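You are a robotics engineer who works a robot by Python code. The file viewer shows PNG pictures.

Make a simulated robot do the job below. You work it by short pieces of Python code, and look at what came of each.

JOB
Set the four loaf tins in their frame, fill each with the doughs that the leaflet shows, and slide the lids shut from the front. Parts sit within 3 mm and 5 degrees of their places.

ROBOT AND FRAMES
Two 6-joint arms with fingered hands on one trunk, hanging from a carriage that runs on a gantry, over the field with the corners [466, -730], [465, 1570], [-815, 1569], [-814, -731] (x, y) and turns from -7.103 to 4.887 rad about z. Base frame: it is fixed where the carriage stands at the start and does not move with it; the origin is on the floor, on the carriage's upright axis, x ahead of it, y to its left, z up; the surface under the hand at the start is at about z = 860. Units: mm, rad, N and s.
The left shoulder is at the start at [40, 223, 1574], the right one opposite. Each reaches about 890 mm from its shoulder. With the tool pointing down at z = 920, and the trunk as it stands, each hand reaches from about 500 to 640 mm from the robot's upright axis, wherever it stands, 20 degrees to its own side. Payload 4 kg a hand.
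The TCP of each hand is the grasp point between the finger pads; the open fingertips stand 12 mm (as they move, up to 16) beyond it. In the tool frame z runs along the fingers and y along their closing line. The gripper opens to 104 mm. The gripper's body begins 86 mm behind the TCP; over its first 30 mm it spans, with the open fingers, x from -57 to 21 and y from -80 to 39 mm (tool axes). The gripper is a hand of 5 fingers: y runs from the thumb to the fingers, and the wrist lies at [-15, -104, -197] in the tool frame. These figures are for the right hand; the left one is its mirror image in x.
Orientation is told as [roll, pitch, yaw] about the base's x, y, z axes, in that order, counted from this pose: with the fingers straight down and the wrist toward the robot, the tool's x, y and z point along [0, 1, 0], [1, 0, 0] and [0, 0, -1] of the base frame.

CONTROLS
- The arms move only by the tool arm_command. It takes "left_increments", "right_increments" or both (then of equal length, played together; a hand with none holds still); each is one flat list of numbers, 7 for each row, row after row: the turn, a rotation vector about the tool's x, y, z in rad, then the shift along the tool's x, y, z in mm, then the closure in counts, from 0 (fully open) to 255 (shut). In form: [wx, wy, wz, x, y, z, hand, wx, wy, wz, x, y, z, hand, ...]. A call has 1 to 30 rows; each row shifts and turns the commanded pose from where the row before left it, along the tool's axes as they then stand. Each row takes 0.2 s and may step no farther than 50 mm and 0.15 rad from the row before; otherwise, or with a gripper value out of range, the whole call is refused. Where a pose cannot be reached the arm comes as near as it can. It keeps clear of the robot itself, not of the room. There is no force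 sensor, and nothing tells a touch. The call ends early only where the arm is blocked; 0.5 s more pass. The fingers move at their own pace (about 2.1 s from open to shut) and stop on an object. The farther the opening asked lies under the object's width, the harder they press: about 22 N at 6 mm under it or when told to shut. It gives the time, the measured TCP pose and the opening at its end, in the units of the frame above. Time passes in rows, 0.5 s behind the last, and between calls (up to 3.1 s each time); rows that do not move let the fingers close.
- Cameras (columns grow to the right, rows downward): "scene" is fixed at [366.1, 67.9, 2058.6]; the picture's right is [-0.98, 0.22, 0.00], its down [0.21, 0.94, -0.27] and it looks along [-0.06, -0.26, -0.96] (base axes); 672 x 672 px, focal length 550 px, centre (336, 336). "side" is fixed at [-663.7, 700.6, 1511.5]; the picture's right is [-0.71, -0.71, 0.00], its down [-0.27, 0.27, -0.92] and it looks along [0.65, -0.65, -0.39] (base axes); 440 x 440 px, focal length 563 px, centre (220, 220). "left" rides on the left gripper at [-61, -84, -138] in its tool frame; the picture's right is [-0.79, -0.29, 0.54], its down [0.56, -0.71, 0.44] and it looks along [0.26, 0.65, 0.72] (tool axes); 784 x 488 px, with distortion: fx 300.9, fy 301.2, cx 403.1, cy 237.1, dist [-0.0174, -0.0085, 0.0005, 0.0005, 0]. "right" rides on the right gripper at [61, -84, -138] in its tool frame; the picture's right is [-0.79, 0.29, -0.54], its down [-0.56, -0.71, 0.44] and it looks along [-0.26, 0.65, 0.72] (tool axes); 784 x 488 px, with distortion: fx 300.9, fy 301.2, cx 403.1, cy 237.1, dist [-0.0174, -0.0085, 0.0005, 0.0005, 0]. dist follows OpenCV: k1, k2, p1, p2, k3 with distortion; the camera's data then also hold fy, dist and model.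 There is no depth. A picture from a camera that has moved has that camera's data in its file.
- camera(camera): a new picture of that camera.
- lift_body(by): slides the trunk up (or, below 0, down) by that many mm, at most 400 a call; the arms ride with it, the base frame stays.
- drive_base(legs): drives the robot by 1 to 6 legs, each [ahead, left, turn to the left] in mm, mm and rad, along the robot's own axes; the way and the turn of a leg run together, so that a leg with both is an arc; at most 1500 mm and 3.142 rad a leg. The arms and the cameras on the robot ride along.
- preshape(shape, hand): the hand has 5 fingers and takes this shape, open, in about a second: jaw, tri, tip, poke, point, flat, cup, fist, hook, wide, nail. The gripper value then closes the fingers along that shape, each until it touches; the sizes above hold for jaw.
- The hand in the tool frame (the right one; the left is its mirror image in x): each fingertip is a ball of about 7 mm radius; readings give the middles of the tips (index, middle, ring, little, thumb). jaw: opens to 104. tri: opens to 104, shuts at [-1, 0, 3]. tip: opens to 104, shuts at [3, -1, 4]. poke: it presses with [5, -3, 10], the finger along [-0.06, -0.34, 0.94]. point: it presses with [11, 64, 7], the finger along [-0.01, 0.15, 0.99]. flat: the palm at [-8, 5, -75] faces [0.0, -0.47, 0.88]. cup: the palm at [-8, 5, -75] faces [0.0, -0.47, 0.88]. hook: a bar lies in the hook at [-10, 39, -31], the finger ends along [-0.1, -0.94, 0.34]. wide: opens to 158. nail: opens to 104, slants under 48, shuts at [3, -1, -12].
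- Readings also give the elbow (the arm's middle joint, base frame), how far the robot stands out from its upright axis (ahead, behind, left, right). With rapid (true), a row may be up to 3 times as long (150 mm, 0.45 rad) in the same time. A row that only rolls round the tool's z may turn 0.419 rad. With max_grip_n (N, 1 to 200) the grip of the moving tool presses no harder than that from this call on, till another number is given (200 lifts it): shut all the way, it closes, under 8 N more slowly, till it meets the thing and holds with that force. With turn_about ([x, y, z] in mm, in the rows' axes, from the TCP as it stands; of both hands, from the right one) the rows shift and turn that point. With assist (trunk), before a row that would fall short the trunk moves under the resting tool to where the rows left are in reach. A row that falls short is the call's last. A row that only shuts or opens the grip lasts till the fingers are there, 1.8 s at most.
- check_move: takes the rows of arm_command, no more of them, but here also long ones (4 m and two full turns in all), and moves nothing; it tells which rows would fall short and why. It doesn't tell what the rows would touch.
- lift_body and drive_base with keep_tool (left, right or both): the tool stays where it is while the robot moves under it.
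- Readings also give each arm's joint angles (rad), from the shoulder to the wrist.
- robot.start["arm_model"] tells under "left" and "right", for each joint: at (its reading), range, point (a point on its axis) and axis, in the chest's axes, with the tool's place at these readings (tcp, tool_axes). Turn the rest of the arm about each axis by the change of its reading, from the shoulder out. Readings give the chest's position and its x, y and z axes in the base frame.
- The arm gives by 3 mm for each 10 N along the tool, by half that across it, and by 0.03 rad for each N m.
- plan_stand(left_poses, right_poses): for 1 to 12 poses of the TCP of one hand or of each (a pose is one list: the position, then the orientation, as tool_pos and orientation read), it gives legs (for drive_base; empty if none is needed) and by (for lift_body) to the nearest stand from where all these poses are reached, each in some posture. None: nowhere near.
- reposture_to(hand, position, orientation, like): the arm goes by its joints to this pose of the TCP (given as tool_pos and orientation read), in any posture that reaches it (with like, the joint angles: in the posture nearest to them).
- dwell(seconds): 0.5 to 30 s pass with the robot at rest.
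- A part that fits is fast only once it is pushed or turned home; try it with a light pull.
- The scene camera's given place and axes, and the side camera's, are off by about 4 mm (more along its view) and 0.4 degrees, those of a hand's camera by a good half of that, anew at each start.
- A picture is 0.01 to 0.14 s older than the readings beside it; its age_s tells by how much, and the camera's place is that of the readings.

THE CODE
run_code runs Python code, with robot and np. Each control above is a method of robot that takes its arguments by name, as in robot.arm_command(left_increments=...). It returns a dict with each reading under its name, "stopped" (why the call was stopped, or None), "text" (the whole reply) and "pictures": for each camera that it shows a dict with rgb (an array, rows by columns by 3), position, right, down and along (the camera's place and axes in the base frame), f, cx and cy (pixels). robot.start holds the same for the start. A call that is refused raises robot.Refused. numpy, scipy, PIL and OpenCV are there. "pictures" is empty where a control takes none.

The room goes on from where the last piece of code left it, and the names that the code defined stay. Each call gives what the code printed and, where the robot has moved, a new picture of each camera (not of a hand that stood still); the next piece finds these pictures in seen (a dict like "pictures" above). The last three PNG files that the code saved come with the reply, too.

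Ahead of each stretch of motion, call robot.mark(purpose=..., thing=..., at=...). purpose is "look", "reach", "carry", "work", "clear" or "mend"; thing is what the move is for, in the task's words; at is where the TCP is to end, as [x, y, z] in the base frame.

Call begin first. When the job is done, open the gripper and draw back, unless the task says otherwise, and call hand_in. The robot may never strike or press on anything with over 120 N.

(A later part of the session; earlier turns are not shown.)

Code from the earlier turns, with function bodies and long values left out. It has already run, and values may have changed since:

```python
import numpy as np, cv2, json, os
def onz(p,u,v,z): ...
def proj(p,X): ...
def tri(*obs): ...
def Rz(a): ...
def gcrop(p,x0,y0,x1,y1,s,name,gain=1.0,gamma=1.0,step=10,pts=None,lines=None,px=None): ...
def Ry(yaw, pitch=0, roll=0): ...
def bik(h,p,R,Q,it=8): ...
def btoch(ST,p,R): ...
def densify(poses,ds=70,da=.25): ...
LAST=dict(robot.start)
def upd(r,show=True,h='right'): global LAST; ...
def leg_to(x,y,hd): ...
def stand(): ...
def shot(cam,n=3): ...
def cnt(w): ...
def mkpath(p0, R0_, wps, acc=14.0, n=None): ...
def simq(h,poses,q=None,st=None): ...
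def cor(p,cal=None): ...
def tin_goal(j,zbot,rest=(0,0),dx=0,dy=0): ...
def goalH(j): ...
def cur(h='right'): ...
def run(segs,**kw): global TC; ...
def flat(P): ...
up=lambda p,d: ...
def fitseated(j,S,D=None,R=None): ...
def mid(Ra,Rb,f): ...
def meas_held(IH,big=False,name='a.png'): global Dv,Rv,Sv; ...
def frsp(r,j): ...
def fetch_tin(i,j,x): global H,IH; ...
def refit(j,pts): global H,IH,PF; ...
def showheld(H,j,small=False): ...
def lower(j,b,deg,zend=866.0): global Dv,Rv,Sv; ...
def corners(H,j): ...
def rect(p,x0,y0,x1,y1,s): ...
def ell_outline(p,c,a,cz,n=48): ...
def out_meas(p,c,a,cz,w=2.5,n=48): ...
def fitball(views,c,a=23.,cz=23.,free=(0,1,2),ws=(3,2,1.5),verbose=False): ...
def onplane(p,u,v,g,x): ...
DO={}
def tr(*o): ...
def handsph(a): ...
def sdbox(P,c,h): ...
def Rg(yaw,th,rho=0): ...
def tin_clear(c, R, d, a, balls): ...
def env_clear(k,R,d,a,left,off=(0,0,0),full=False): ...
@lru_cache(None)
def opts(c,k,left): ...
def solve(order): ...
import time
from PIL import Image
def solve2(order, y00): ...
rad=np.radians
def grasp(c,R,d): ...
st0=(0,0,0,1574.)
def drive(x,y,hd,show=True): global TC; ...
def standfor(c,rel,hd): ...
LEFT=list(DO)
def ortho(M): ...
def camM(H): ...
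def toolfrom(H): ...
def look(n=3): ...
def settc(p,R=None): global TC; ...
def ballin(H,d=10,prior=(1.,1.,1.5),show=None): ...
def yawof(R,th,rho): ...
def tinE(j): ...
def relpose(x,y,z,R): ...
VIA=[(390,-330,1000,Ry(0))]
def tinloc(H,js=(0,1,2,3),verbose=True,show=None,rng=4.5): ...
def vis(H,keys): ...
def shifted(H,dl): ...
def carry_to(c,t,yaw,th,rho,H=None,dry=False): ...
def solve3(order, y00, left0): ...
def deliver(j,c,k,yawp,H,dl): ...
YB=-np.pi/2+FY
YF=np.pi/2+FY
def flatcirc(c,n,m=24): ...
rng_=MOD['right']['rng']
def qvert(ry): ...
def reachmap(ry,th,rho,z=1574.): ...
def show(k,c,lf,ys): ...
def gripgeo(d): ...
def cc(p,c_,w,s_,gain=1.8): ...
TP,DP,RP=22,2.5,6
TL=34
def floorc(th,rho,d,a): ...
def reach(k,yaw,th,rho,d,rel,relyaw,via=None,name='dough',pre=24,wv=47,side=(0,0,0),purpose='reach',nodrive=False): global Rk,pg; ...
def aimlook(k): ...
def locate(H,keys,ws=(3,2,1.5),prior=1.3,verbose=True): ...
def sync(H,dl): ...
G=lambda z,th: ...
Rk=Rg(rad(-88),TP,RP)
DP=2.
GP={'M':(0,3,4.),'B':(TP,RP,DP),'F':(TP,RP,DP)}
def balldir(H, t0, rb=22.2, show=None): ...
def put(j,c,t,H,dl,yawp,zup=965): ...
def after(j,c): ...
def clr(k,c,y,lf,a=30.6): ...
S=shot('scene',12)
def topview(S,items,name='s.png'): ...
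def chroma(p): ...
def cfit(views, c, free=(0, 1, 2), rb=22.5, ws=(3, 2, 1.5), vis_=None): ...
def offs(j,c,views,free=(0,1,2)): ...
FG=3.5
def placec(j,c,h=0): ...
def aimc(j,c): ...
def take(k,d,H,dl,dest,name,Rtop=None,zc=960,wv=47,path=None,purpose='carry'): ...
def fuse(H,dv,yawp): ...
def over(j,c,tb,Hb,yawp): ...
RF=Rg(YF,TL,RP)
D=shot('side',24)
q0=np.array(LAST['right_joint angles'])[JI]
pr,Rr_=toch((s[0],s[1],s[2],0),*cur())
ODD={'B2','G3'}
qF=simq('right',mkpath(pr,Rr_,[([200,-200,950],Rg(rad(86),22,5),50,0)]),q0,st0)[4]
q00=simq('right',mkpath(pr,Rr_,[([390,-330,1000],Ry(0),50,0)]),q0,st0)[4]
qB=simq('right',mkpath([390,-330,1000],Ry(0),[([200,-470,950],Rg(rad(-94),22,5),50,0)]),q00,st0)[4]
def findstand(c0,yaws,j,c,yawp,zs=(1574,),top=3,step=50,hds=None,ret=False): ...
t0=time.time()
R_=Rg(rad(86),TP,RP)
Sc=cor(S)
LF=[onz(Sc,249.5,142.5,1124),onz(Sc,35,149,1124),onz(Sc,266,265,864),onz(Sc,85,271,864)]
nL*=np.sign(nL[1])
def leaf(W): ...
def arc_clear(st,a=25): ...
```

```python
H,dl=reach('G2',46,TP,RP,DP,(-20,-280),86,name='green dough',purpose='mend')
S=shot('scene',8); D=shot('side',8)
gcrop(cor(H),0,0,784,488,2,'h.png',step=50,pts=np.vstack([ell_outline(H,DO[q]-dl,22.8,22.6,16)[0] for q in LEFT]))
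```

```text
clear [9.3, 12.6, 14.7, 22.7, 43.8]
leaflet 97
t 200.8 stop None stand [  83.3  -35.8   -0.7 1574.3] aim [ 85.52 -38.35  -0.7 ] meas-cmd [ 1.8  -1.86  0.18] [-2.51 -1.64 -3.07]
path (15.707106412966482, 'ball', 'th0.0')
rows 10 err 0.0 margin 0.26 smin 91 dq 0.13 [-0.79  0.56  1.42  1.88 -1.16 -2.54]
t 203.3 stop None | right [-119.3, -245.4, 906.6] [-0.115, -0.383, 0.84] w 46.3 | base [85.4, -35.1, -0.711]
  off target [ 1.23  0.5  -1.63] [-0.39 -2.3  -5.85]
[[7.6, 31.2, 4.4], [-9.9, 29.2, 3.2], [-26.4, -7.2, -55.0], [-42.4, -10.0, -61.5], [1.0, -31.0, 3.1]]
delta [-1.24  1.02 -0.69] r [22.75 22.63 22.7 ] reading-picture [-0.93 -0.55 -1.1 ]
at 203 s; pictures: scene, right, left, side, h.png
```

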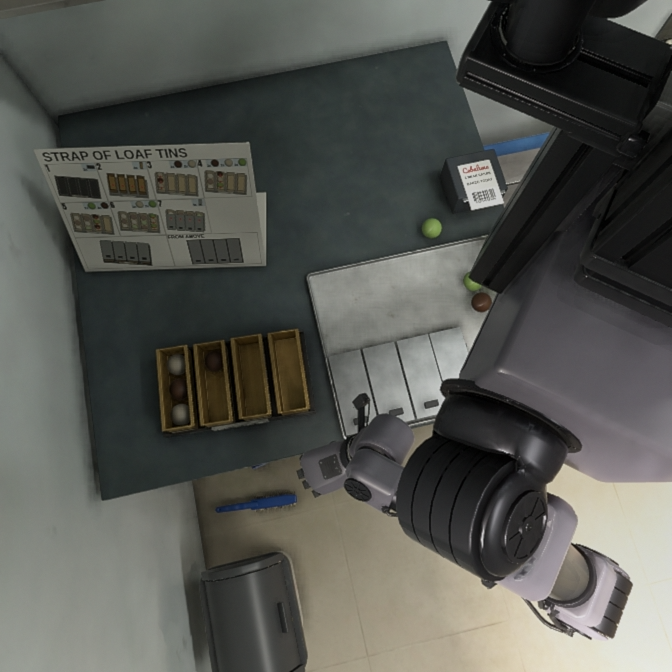

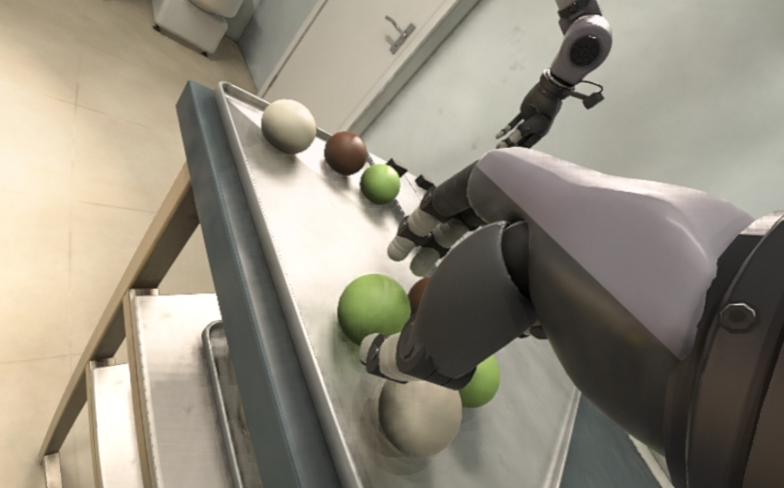

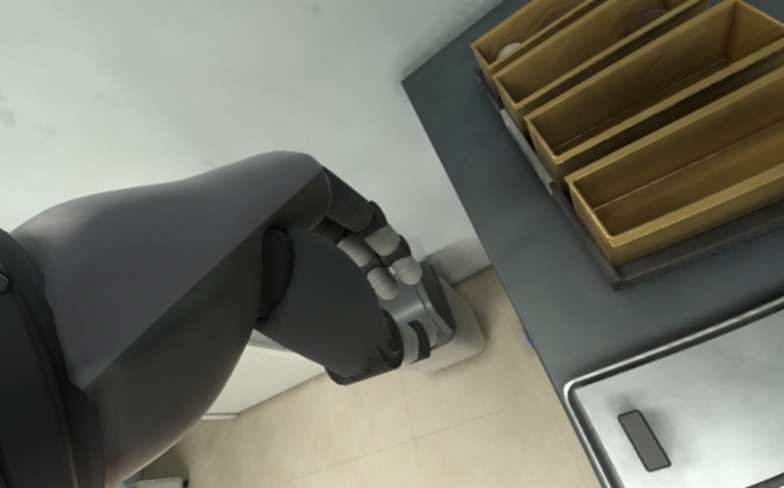

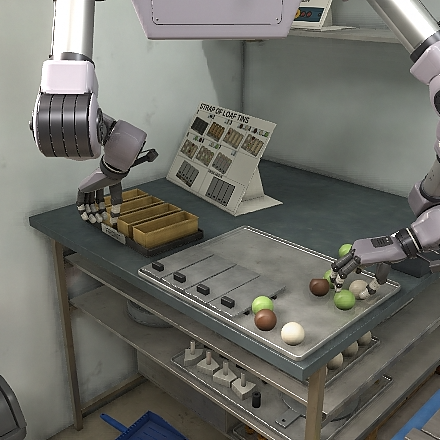

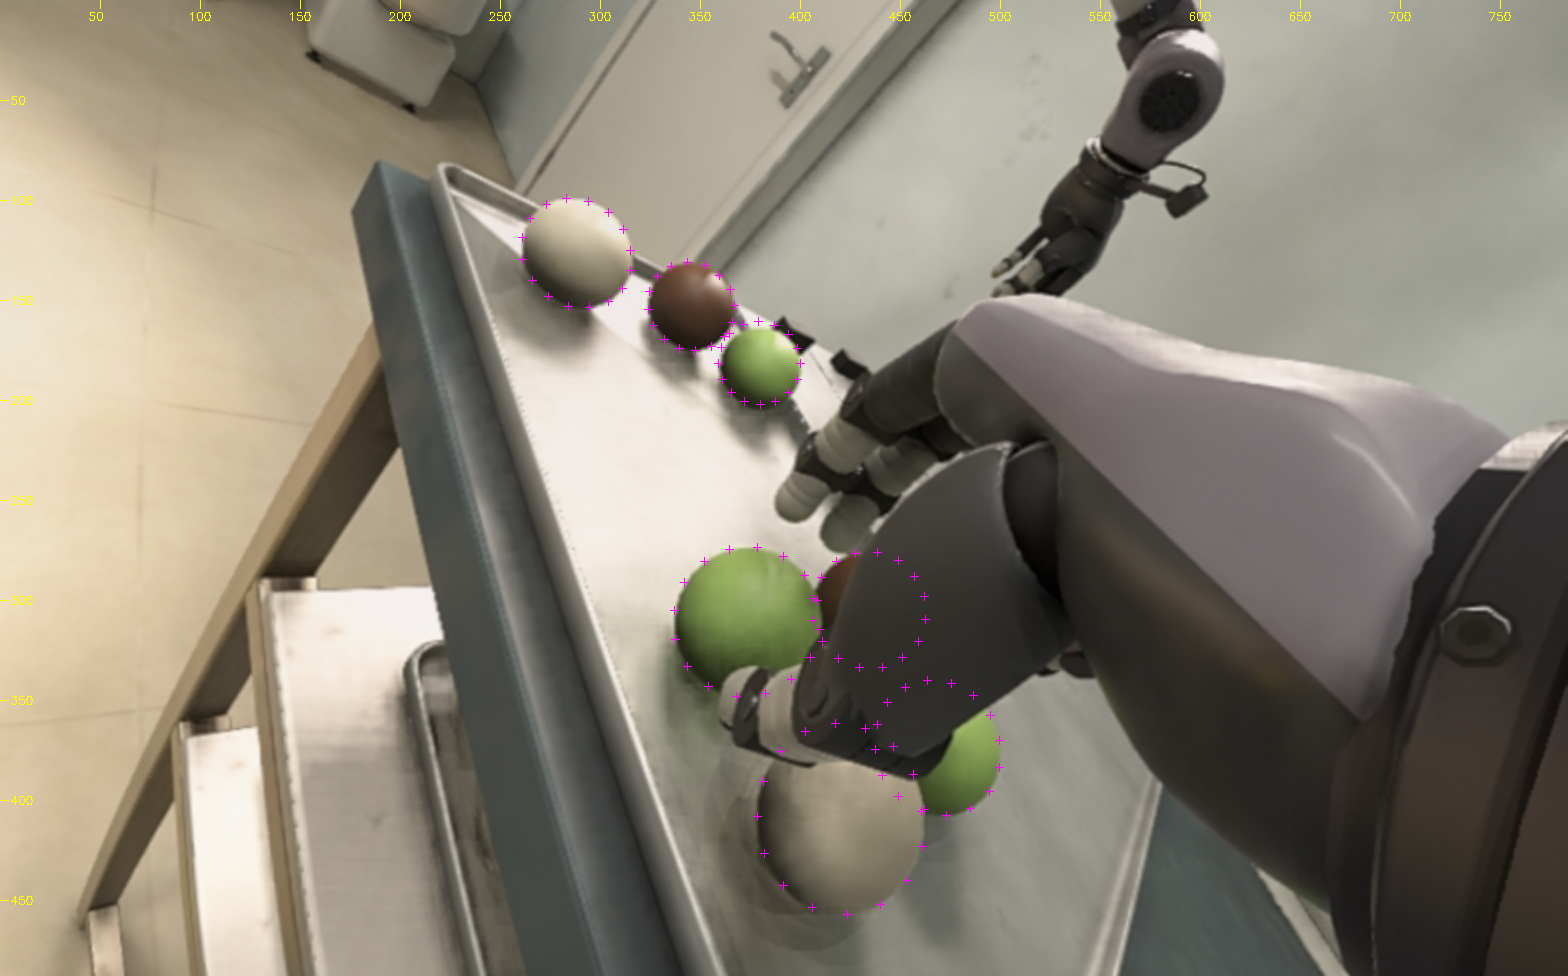

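```python
Hs=shifted(H,dl)
def trib(k,views,c0=None):
    c0=DO[k] if c0 is None else c0; ob=[]
    for p in views:
        x=fitball([p],c0,22.6,22.6,free=(0,1)); ob.append((cor(p),*proj(cor(p),x[:3])[0]))
    return tri(*ob)
for k in ('G3','B3','W4'): print(k,trib(k,[Hs,D],DO[k] if k!='G3' else np.array([-3,-94,881.6])),DO[k])
u,v=proj(cor(Hs),[-3,-94,881.6])[0].round().astype(int); gcrop(cor(Hs),u-65,v-55,u+35,v+35,8,'d.png',pts=np.vstack([ell_outline(Hs,q,22.8,22.8,24)[0] for q in ([-3,-94,881.6],DO['B3'])]))
sync(H,dl); WH=33; gh=cnt(WH); g=cnt(47); pg=grasp(DO['G2'],Rk,DP)
run([([(pg,Rk,14,0)],g),(1,g),(1,gh)],max_grip_n=6); print(LAST['right_fingertips'])
Ha=look(2); ta=balldir(Ha,gripgeo(DP)[1])
robot.mark(purpose='carry',thing='green dough',at=grasp(aimc(1,'F'),RF,DP).tolist())
run([([(up(pg,5),Rk,6,0)],gh)],max_grip_n=6); print(LAST['right_fingertips'])
Hb=look(2); tb=balldir(Hb,gripgeo(DP)[1])
upd(robot.dwell(seconds=4)); print(LAST['right_fingertips'])
Hc=look(2); tc=balldir(Hc,gripgeo(DP)[1])
Image.fromarray(np.hstack([gcrop(cor(h_),330,230,450,360,4,None,gain=1.2) for h_ in (Ha,Hb,Hc)])).save('h.png')
```

```text
G3 (array([ -3.15, -93.16, 882.05]), [0.0, 0.0]) [ -5.  -91.5 883.5]
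B3 (array([-39.71, -59.9 , 881.83]), [0.1, 0.1]) [-39.55 -59.87 881.61]
W4 (array([-109.23,  -59.5 ,  881.68]), [0.1, 0.1]) [-109.59  -59.96  881.68]
rows 5 err 0.0 margin 0.38 smin 86 dq 0.04 [-0.72  0.5   1.32  1.82 -1.19 -2.56]
t 205.4 stop None | right [-112.8, -242.6, 886.7] [-0.115, -0.383, 0.84] w 38.1 | base [85.5, -35.1, -0.711]
  off target [-0.19 -1.55  0.6 ] [-0.39 -2.3  -5.85]
[[8.1, 26.5, 3.7], [-10.1, 25.7, 2.9], [-26.0, -7.5, -58.6], [-42.1, -10.0, -65.0], [0.4, -25.3, 3.5]]
ball in tool [-0.67  1.09  5.34] r 22.06 n 50 med 0.48
   -> [-0.72  1.16  5.45]
rows 2 err 0.0 margin 0.42 smin 87 dq 0.02 [-0.74  0.51  1.35  1.83 -1.18 -2.55]
t 206.3 stop None | right [-112.0, -242.5, 891.6] [-0.115, -0.383, 0.84] w 32.8 | base [85.5, -35.1, -0.711]
  off target [ 0.61 -1.45  0.5 ] [-0.39 -2.3  -5.85]
[[8.0, 25.1, 3.4], [-9.7, 24.0, 4.5], [-26.9, -6.2, -65.0], [-43.5, -7.6, -70.5], [-0.2, -24.5, 1.6]]
ball in tool [-0.    0.87  5.75] r 21.29 n 56 med 0.62
   -> [0.02 0.84 5.7 ]
t 210.3 stop None | right [-112.0, -242.7, 891.6] [-0.115, -0.383, 0.84] w 30.1 | base [85.5, -35.1, -0.711]
[[8.1, 23.7, 3.7], [-10.0, 23.7, 3.7], [-26.4, -7.2, -57.9], [-42.0, -8.9, -65.5], [-1.0, -23.9, 4.5]]
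ball in tool [ 0.66 -0.18  6.66] r 20.57 n 56 med 0.41
   -> [0.28 0.35 7.57]
at 210 s; pictures: scene, right, side, d.png, h.png
```

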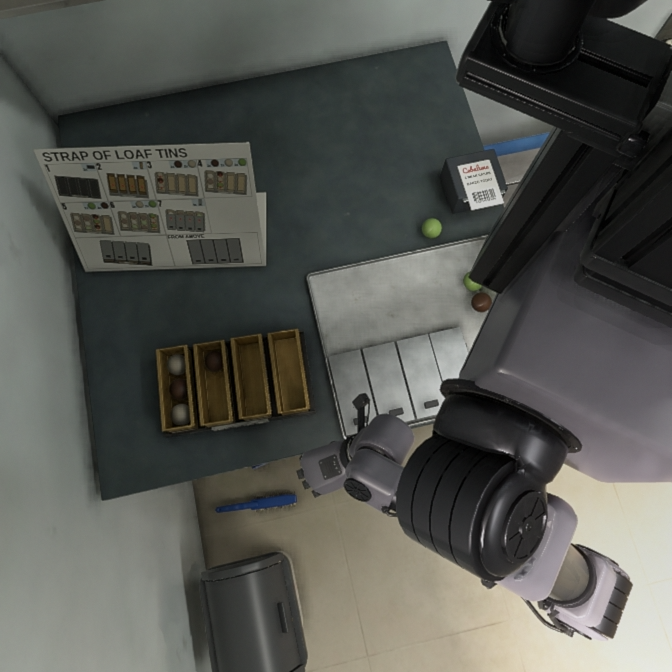

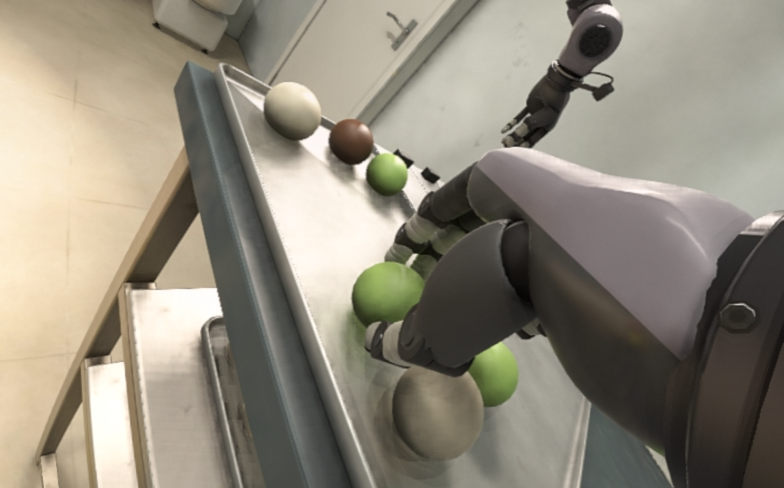

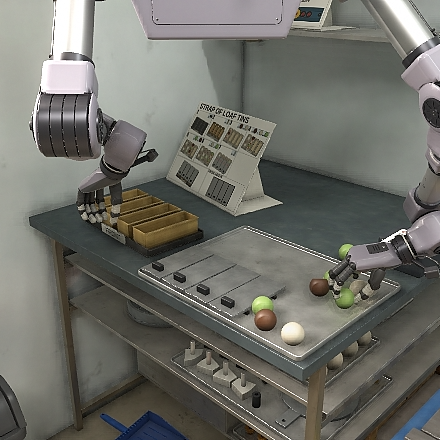

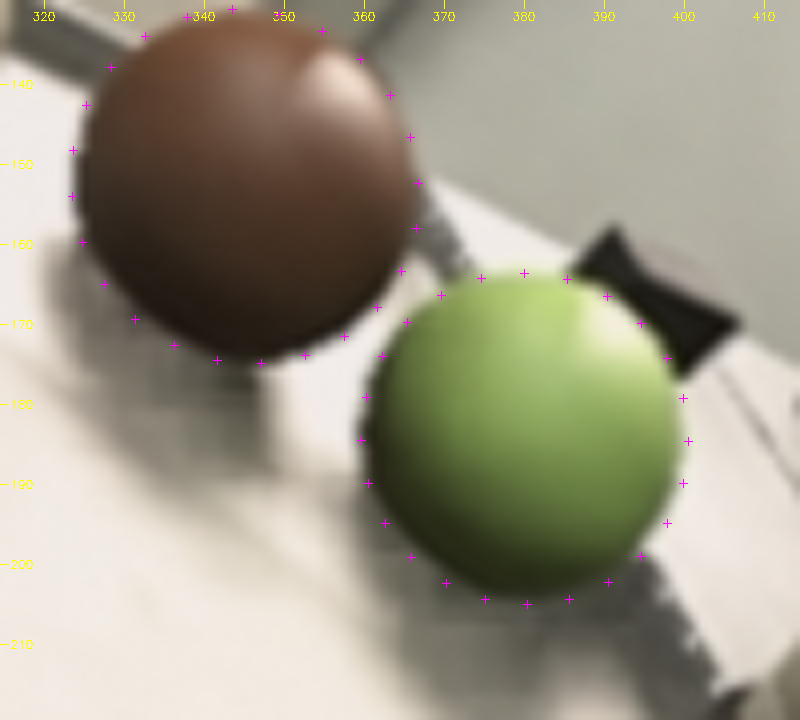

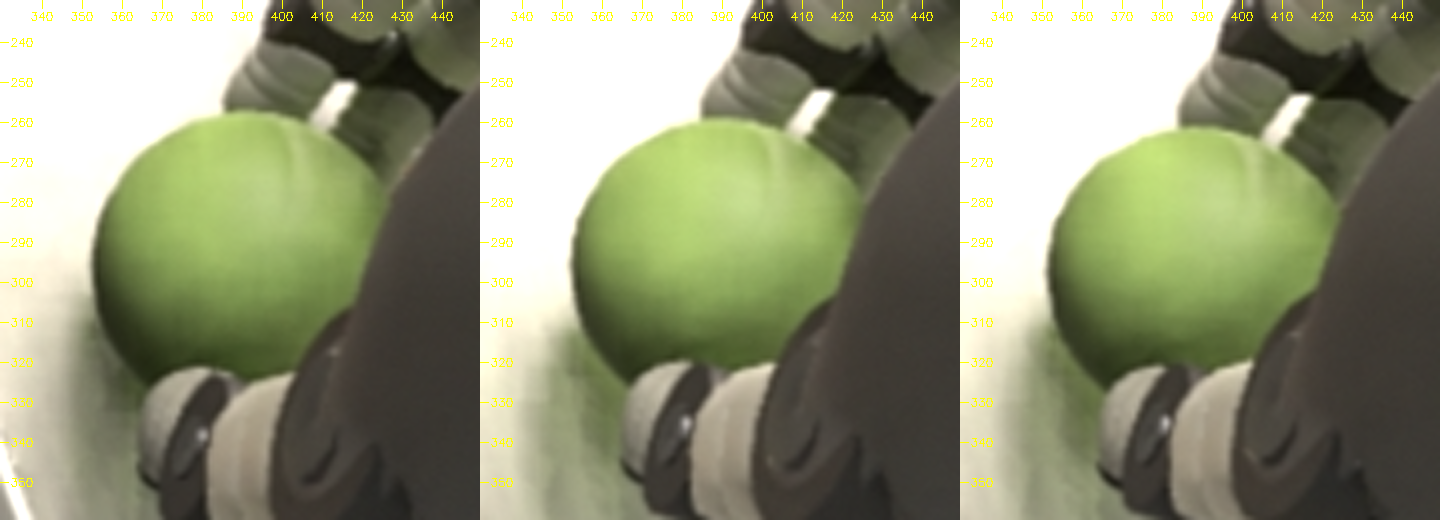

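```python
import inspect
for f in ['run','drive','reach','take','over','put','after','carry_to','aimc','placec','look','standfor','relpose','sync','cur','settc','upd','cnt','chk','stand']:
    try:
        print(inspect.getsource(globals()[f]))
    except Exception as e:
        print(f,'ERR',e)
```

```text
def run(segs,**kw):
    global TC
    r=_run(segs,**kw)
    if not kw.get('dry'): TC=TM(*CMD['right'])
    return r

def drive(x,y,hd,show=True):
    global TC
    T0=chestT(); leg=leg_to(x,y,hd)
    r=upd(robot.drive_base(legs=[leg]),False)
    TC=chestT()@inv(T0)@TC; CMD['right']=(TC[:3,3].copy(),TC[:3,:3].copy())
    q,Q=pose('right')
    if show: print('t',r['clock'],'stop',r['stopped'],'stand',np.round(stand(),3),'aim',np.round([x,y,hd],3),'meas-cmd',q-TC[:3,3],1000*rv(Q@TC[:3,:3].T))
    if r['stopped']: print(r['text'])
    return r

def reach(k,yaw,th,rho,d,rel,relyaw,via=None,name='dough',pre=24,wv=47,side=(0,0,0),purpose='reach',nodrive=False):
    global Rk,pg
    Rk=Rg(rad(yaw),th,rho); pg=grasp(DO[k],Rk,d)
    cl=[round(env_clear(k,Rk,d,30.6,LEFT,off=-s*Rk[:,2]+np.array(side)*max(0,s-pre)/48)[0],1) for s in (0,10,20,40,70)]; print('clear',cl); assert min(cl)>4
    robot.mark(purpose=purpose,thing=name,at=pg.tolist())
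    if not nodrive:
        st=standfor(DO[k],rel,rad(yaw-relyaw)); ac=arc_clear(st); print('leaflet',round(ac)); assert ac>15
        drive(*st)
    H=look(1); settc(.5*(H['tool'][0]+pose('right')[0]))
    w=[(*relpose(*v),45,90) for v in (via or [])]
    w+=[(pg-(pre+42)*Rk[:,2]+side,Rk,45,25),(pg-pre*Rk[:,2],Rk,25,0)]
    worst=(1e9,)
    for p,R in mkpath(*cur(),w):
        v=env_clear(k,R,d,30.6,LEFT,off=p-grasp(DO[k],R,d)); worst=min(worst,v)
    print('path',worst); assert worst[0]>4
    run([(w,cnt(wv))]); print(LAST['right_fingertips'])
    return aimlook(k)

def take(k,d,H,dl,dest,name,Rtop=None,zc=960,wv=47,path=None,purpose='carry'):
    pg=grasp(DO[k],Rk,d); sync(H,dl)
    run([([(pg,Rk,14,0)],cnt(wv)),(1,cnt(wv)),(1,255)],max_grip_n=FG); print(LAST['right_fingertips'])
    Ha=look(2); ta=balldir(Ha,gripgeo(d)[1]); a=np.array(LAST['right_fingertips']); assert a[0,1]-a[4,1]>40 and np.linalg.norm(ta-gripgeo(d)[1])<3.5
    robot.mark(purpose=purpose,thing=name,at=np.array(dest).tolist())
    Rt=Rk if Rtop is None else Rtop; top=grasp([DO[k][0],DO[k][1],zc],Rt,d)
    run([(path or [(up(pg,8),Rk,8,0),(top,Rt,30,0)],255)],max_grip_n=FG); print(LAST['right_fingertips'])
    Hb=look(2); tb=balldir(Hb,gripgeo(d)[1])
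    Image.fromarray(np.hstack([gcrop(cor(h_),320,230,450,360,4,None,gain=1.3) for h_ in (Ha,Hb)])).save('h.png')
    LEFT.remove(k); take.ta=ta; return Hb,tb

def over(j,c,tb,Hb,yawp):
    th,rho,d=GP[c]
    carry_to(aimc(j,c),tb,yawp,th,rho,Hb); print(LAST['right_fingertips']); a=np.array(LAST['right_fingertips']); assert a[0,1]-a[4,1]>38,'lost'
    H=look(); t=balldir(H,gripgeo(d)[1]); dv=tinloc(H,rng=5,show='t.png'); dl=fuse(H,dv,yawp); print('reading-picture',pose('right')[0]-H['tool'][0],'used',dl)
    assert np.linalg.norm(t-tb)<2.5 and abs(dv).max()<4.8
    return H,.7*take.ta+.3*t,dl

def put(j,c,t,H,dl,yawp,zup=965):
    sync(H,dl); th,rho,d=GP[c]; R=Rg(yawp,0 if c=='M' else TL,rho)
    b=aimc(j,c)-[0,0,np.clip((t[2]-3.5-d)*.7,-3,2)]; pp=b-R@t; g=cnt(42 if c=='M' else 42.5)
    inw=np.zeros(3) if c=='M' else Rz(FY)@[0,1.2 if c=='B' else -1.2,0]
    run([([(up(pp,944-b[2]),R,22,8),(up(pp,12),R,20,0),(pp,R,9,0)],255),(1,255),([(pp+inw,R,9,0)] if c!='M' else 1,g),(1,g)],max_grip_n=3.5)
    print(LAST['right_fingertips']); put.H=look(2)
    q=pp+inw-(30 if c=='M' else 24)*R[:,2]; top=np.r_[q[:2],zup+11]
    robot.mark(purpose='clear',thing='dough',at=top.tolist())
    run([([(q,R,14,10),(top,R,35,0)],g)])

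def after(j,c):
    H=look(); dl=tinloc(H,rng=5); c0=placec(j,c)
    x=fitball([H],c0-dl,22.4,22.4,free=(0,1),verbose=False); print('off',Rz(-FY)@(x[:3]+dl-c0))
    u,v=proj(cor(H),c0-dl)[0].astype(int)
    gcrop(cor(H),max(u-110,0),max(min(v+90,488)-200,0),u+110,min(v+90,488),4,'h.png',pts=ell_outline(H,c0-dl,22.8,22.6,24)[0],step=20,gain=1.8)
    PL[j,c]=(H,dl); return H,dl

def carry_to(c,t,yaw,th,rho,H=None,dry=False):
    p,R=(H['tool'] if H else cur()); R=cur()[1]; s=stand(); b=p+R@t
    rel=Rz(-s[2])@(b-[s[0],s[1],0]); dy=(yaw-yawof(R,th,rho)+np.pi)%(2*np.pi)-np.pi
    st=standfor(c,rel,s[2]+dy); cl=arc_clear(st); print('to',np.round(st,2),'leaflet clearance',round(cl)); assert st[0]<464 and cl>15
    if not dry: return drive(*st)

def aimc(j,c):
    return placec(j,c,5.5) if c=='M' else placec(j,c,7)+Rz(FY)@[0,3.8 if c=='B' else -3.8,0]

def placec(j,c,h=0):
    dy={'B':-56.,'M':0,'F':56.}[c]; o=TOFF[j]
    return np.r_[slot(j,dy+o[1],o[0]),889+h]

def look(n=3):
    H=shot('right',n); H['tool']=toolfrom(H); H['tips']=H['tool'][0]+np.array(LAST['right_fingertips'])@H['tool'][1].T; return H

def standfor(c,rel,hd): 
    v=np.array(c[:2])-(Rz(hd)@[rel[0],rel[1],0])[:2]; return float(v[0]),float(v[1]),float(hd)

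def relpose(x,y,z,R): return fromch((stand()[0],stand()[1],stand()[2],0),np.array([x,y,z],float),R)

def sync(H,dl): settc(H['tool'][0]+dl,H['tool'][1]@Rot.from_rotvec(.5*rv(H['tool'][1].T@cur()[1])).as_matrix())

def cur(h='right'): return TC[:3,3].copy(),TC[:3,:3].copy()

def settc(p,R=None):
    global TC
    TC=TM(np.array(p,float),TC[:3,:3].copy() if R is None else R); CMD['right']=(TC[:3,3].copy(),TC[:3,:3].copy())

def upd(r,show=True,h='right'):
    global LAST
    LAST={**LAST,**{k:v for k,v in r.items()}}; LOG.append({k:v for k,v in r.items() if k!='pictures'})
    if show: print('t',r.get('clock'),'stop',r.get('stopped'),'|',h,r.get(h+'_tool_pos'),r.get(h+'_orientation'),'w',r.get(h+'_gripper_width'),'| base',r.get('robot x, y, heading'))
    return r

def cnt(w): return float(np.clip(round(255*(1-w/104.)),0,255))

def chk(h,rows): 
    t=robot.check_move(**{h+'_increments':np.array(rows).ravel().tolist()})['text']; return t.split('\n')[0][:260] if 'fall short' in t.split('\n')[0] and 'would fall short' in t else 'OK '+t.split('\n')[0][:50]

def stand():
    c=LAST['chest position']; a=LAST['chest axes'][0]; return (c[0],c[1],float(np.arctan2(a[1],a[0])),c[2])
at 210 s; pictures: none, as the robot has not moved
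```

```python
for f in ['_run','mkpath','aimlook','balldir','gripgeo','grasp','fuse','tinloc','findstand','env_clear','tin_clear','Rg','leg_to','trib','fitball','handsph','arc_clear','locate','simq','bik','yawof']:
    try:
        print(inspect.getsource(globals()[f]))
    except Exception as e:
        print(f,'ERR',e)
print(GP,TL,FG,VIA if 'VIA' in globals() else None)
print(DO,LEFT,ODD)
print(LAST['right_fingertips'],LAST['right_gripper_width'],stand(),gh)
H=look(2); Image.fromarray(H['rgb']).save('a.png')
S=shot('scene',1); Image.fromarray(S['rgb']).save('b.png')
D=shot('side',1); Image.fromarray(D['rgb']).resize((880,880)).save('c.png')
```

```text
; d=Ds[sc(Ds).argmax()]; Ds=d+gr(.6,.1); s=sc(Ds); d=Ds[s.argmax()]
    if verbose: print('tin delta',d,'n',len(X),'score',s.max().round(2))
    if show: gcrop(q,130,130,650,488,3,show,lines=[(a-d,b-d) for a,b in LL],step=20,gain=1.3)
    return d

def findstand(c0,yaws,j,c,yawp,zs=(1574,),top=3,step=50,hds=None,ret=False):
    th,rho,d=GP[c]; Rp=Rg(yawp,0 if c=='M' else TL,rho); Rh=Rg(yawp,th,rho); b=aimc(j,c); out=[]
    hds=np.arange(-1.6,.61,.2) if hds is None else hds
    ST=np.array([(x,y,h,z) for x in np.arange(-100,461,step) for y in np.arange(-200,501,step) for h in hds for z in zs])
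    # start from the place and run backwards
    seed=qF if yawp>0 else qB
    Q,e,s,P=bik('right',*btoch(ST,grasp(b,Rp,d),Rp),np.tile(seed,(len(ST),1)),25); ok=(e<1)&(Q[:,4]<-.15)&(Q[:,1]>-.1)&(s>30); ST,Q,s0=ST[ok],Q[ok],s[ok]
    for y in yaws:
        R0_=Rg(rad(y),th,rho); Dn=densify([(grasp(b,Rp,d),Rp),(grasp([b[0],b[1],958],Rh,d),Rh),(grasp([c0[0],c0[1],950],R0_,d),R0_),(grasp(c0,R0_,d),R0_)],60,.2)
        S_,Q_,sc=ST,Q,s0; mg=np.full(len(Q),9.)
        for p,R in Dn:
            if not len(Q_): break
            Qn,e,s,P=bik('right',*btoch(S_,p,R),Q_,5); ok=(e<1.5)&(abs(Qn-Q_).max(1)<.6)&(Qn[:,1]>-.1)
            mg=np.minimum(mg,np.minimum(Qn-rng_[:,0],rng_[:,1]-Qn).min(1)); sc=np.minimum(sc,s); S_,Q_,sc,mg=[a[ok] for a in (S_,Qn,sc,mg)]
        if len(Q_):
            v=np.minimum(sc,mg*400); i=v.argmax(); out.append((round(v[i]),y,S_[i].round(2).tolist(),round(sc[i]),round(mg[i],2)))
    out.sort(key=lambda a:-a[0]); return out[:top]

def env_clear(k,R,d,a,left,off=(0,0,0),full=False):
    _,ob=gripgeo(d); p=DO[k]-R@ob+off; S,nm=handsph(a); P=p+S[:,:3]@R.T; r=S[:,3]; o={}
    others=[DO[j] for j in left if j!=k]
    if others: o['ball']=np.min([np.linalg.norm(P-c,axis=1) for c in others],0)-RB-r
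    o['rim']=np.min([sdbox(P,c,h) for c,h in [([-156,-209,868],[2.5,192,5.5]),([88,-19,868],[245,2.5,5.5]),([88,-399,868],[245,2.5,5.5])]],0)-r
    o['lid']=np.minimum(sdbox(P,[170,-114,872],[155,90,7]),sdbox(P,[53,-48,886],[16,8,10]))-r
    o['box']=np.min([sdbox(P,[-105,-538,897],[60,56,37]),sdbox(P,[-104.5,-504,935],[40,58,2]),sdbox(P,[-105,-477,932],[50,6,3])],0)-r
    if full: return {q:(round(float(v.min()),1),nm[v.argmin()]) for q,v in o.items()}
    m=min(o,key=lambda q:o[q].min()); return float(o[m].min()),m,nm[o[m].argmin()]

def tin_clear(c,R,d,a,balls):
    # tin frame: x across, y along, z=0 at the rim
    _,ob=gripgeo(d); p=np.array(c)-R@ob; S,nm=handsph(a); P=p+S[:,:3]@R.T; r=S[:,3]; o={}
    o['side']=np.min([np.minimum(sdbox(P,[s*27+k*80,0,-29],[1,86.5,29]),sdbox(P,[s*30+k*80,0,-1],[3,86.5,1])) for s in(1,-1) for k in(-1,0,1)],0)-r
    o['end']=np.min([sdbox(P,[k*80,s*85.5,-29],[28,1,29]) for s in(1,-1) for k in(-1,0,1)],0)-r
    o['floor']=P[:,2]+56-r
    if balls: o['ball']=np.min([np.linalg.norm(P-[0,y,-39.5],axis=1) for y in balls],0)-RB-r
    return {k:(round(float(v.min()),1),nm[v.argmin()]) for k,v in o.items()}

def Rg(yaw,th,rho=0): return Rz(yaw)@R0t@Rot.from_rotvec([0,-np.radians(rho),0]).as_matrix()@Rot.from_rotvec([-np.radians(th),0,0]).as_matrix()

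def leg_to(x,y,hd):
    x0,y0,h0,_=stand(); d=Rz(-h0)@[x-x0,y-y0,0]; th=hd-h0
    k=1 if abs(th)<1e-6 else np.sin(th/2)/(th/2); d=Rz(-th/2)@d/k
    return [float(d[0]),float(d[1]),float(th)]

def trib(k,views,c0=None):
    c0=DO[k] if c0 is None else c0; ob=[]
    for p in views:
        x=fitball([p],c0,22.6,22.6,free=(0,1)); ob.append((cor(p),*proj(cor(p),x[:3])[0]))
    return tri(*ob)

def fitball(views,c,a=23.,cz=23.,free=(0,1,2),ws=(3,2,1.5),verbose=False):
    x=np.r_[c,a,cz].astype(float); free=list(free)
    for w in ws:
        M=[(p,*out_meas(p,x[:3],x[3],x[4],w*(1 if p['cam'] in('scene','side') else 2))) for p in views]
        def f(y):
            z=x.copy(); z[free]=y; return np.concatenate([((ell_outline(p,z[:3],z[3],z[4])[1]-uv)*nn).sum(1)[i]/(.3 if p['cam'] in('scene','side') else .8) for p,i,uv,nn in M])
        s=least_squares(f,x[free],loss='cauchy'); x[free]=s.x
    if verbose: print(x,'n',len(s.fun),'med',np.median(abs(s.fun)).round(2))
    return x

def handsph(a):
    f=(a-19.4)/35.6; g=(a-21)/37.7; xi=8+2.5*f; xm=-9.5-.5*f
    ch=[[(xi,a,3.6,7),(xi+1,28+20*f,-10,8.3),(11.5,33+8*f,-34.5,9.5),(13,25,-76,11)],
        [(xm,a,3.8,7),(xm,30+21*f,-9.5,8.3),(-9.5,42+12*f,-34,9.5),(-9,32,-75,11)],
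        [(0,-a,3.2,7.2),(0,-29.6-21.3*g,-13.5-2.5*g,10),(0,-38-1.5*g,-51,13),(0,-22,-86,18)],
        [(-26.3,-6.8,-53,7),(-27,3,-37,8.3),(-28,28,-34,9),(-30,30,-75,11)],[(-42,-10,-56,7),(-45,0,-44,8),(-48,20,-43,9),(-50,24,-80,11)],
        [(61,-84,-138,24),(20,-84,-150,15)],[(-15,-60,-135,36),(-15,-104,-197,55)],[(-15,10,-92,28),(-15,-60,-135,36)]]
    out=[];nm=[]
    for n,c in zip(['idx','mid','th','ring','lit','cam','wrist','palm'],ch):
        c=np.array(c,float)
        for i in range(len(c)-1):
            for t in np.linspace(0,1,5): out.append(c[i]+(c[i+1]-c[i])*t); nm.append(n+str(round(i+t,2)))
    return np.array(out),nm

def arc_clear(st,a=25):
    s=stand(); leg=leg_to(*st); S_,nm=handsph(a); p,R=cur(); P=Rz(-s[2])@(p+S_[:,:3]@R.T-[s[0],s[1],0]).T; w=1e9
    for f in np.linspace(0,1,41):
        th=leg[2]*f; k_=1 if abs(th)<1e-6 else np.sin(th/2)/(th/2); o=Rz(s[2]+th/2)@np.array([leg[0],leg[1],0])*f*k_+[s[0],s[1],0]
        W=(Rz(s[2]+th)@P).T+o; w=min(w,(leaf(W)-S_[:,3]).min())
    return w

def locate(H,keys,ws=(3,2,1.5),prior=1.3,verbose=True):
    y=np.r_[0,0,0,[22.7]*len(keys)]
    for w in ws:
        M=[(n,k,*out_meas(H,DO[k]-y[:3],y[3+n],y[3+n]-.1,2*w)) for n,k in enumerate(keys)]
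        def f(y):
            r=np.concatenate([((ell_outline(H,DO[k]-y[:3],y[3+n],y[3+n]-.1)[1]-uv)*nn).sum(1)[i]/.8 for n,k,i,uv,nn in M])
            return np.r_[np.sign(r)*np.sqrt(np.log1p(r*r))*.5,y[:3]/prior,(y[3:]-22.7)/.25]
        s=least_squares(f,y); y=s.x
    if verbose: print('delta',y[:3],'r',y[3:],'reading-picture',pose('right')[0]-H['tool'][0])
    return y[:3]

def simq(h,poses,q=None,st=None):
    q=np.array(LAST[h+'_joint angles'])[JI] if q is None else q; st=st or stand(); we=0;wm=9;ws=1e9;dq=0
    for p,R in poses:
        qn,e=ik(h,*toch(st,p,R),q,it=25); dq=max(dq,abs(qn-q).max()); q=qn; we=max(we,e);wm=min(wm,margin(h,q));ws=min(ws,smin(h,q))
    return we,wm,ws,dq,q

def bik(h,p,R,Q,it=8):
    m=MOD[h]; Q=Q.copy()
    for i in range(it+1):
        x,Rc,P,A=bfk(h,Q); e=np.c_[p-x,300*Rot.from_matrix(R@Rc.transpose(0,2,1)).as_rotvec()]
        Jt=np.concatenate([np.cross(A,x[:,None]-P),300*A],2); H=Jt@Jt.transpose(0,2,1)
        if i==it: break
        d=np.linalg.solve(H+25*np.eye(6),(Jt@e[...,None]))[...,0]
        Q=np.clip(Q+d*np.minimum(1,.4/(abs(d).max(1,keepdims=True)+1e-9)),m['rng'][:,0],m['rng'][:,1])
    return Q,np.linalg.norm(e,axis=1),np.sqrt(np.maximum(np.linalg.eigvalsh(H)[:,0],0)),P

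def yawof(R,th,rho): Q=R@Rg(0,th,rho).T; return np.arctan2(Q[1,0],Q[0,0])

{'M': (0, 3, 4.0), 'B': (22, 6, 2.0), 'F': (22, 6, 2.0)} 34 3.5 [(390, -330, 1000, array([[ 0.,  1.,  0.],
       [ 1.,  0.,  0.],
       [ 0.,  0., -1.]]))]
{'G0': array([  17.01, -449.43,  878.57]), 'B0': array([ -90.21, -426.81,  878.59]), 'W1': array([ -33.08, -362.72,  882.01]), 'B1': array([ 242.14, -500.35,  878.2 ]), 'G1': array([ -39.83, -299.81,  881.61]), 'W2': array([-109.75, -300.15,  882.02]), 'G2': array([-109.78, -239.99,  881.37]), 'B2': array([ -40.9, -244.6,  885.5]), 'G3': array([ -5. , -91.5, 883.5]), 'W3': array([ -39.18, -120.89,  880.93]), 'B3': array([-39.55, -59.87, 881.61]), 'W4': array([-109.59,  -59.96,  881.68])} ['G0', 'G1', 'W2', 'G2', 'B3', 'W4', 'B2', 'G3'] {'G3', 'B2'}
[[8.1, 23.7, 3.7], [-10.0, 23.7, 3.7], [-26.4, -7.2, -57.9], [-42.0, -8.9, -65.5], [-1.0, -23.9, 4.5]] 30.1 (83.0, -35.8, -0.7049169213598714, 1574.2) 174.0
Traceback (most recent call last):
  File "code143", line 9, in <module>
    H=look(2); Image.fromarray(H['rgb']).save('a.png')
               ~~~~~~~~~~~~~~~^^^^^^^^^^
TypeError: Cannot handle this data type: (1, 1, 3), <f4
at 210 s; pictures: none, as the robot has not moved
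```

```python
def sv(p,name,scale=1):
    a=np.clip(p['rgb'] if isinstance(p,dict) else p,0,255).astype(np.uint8); im=Image.fromarray(a)
    if scale!=1: im=im.resize((int(im.width*scale),int(im.height*scale)),Image.BICUBIC)
    im.save(name)
sv(H,'a.png',1.5)
S=shot('scene',1); sv(S,'b.png',1.5)
D=shot('side',1); sv(D,'c.png',2)
```

```text
at 210 s; pictures: a.png, b.png, c.png
```

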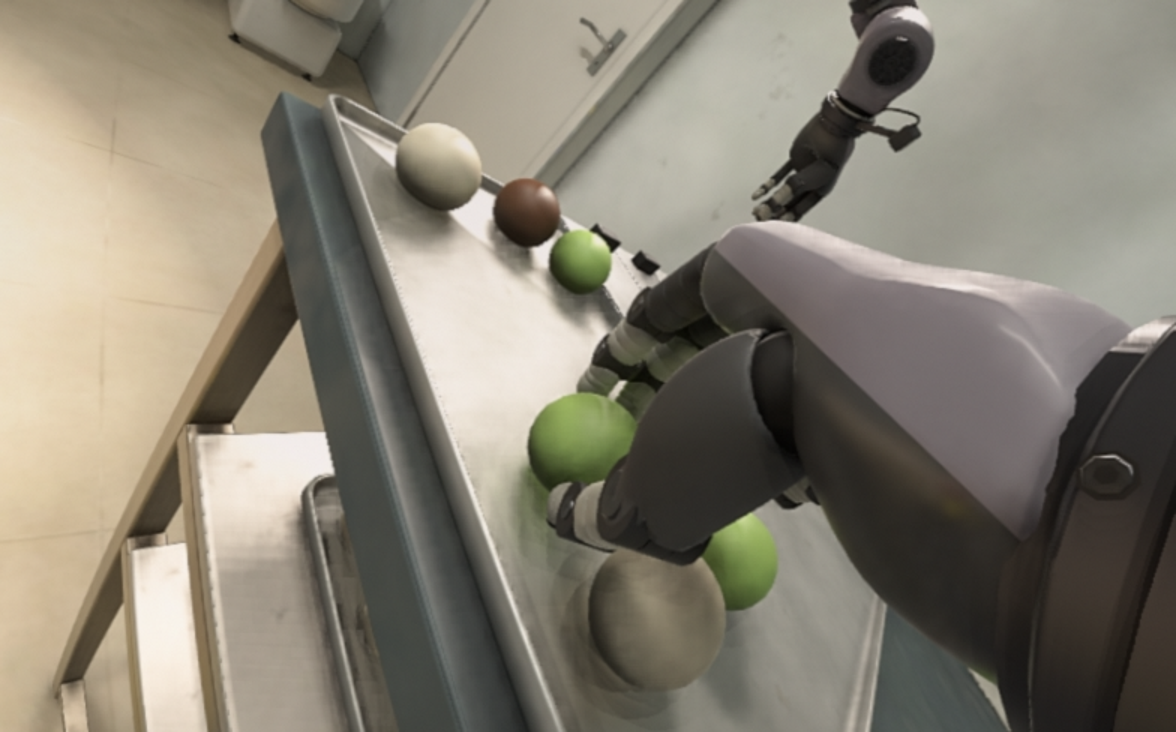

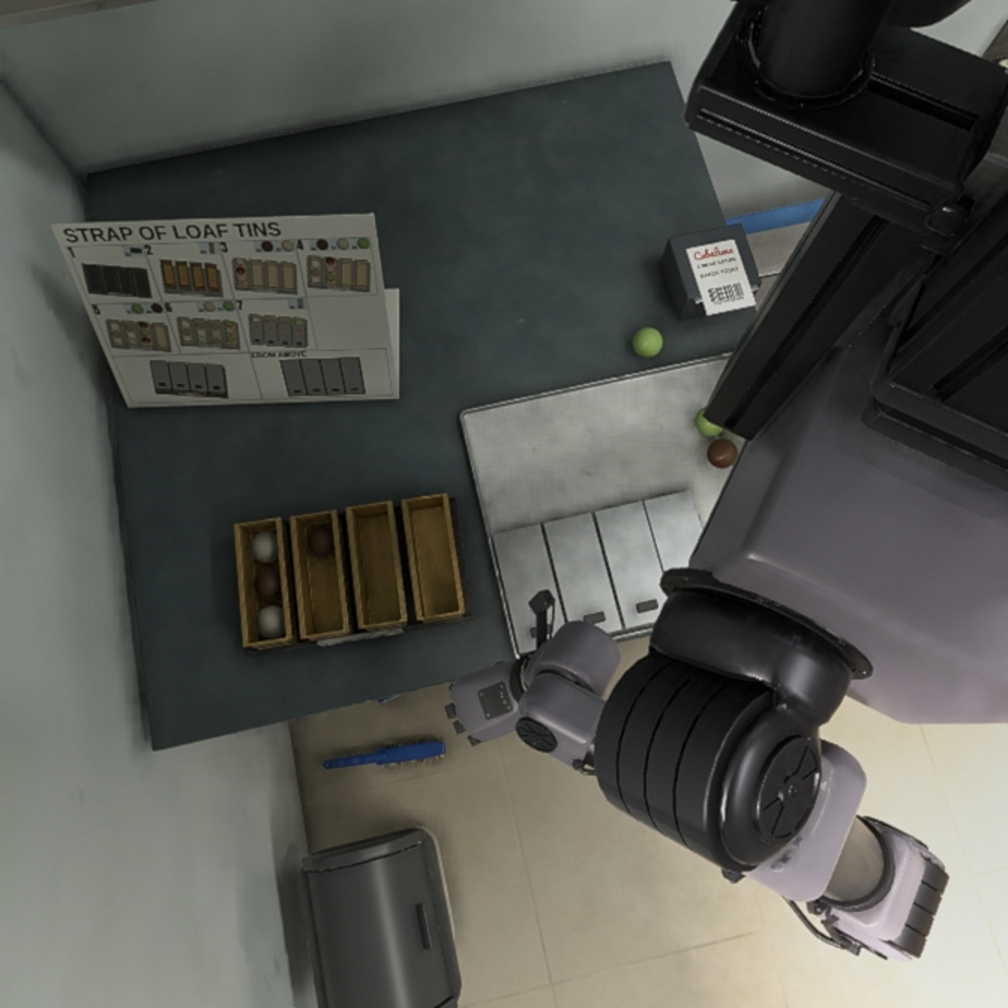

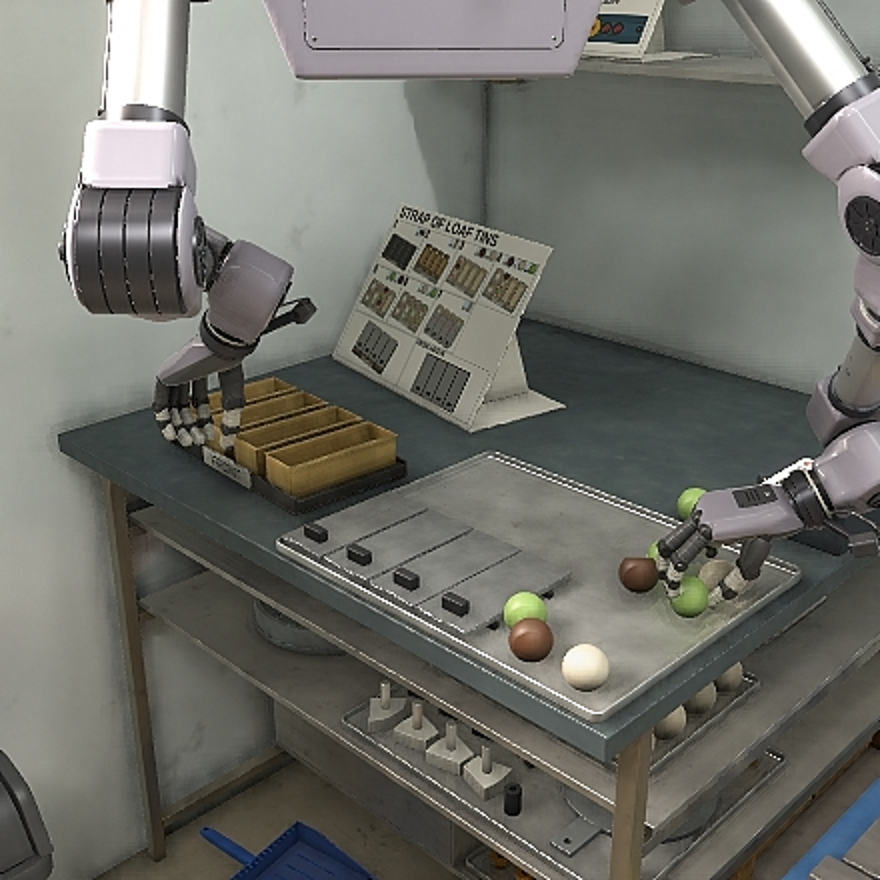

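```python
DO['G3']=np.array([-3.1,-93.2,882.]); 
th,rho,d=GP['F']
robot.mark(purpose='carry',thing='green dough',at=grasp(aimc(1,'F'),Rg(YF,TL,rho),d).tolist())
p,R=cur(); top=grasp([DO['G2'][0]+10,DO['G2'][1],940],R,d)
run([([(up(p,8),R,10,4),(top,R,25,0)],gh)]); print(LAST['right_fingertips'],LAST['right_gripper_width'])
Hb=look(2); tb=balldir(Hb,gripgeo(d)[1])
Image.fromarray(np.hstack([gcrop(cor(h_),320,230,450,360,4,None,gain=1.3) for h_ in (H,Hb)])).save('h.png')
```

```text
rows 4 err 0.0 margin 0.25 smin 91 dq 0.10 [-0.9   0.62  1.64  1.89 -1.06 -2.42]
t 211.6 stop None | right [-102.6, -240.9, 946.1] [-0.116, -0.381, 0.84] w 30.1 | base [85.5, -35.1, -0.711]
  off target [0.01 0.15 1.38] [-2.5  -1.66 -6.22]
[[8.1, 23.7, 3.7], [-10.0, 23.7, 3.7], [-25.7, -7.3, -57.4], [-42.5, -9.5, -63.4], [-1.0, -23.9, 4.5]] 30.1
ball in tool [-0.53 -0.5   6.34] r 21.6 n 47 med 0.58
   -> [-1.06  0.22  7.58]
at 212 s; pictures: scene, right, side, h.png
```

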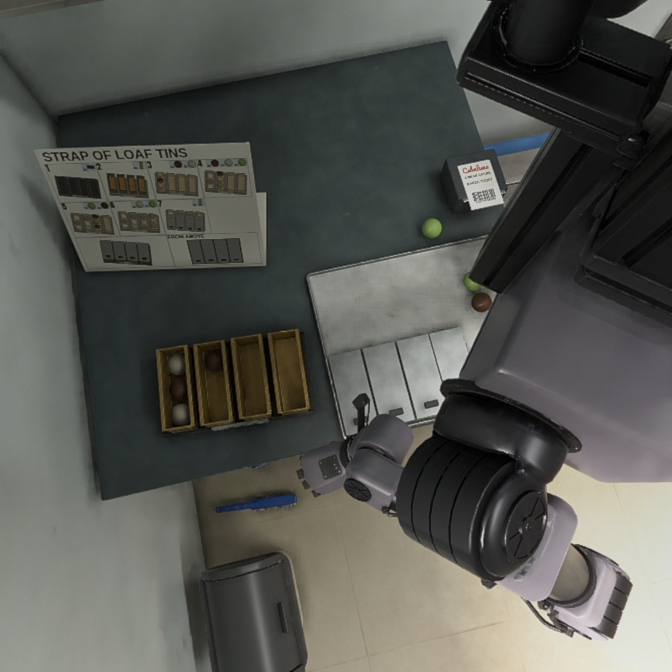

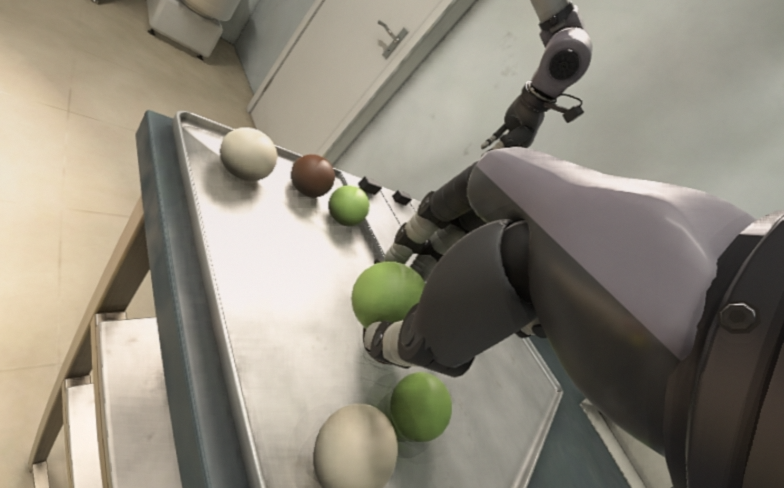

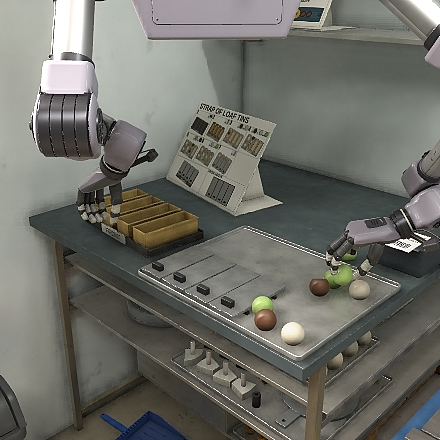

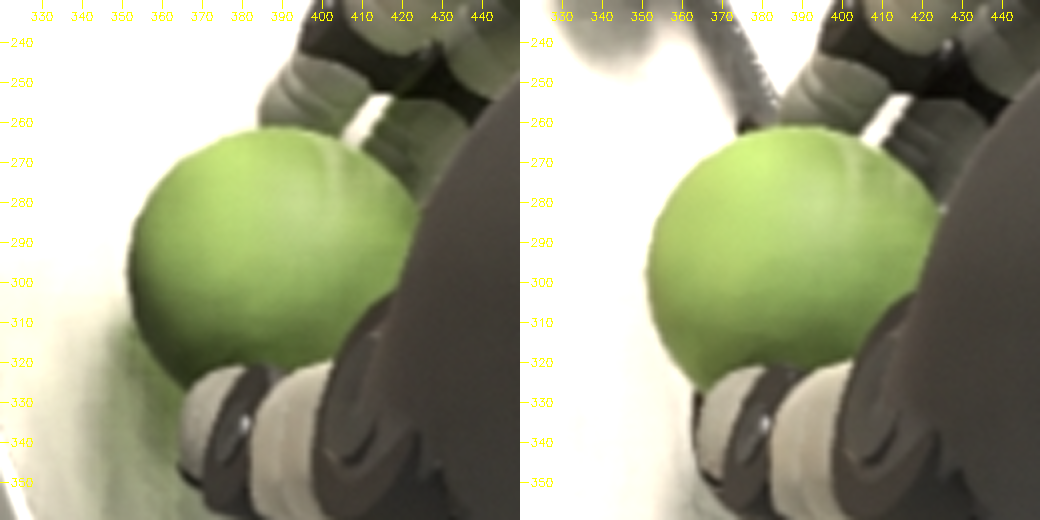

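```python
LEFT.remove('G2'); take.ta=np.array([-.7,1.2,5.45])
s=stand(); p,R=cur(); b=p+R@tb; rel=Rz(-s[2])@(b-[s[0],s[1],0]); print(rel, np.degrees(yawof(R,th,rho)-s[2]))
st=standfor(aimc(1,'F'),(255,-170),0.); print(st, arc_clear(st))
drive(*st); print(LAST['right_fingertips'],LAST['right_gripper_width'])
Hc=look(2); tc=balldir(Hc,gripgeo(d)[1])
Image.fromarray(np.hstack([gcrop(cor(h_),320,230,450,360,4,None,gain=1.3) for h_ in (Hb,Hc)])).save('h.png')
```

```text
[  -6.34 -273.75  937.92] 86.38876450127597
(322.6575398831152, 27.25860814071305, 0.0) 91.89594742027393
t 214.0 stop None stand [ 325.2   26.1   -0.  1574.4] aim [322.66  27.26   0.  ] meas-cmd [-0.53 -1.05  0.88] [ 3.13 -3.91 -8.42]
[[8.1, 23.7, 3.7], [-10.0, 23.7, 3.7], [-25.7, -7.3, -57.4], [-42.5, -9.5, -63.4], [-1.0, -23.9, 4.5]] 30.1
ball in tool [-0.81 -1.03  6.53] r 22.17 n 48 med 0.56
   -> [-1.58  0.01  8.34]
at 214 s; pictures: scene, right, left, side, h.png
```

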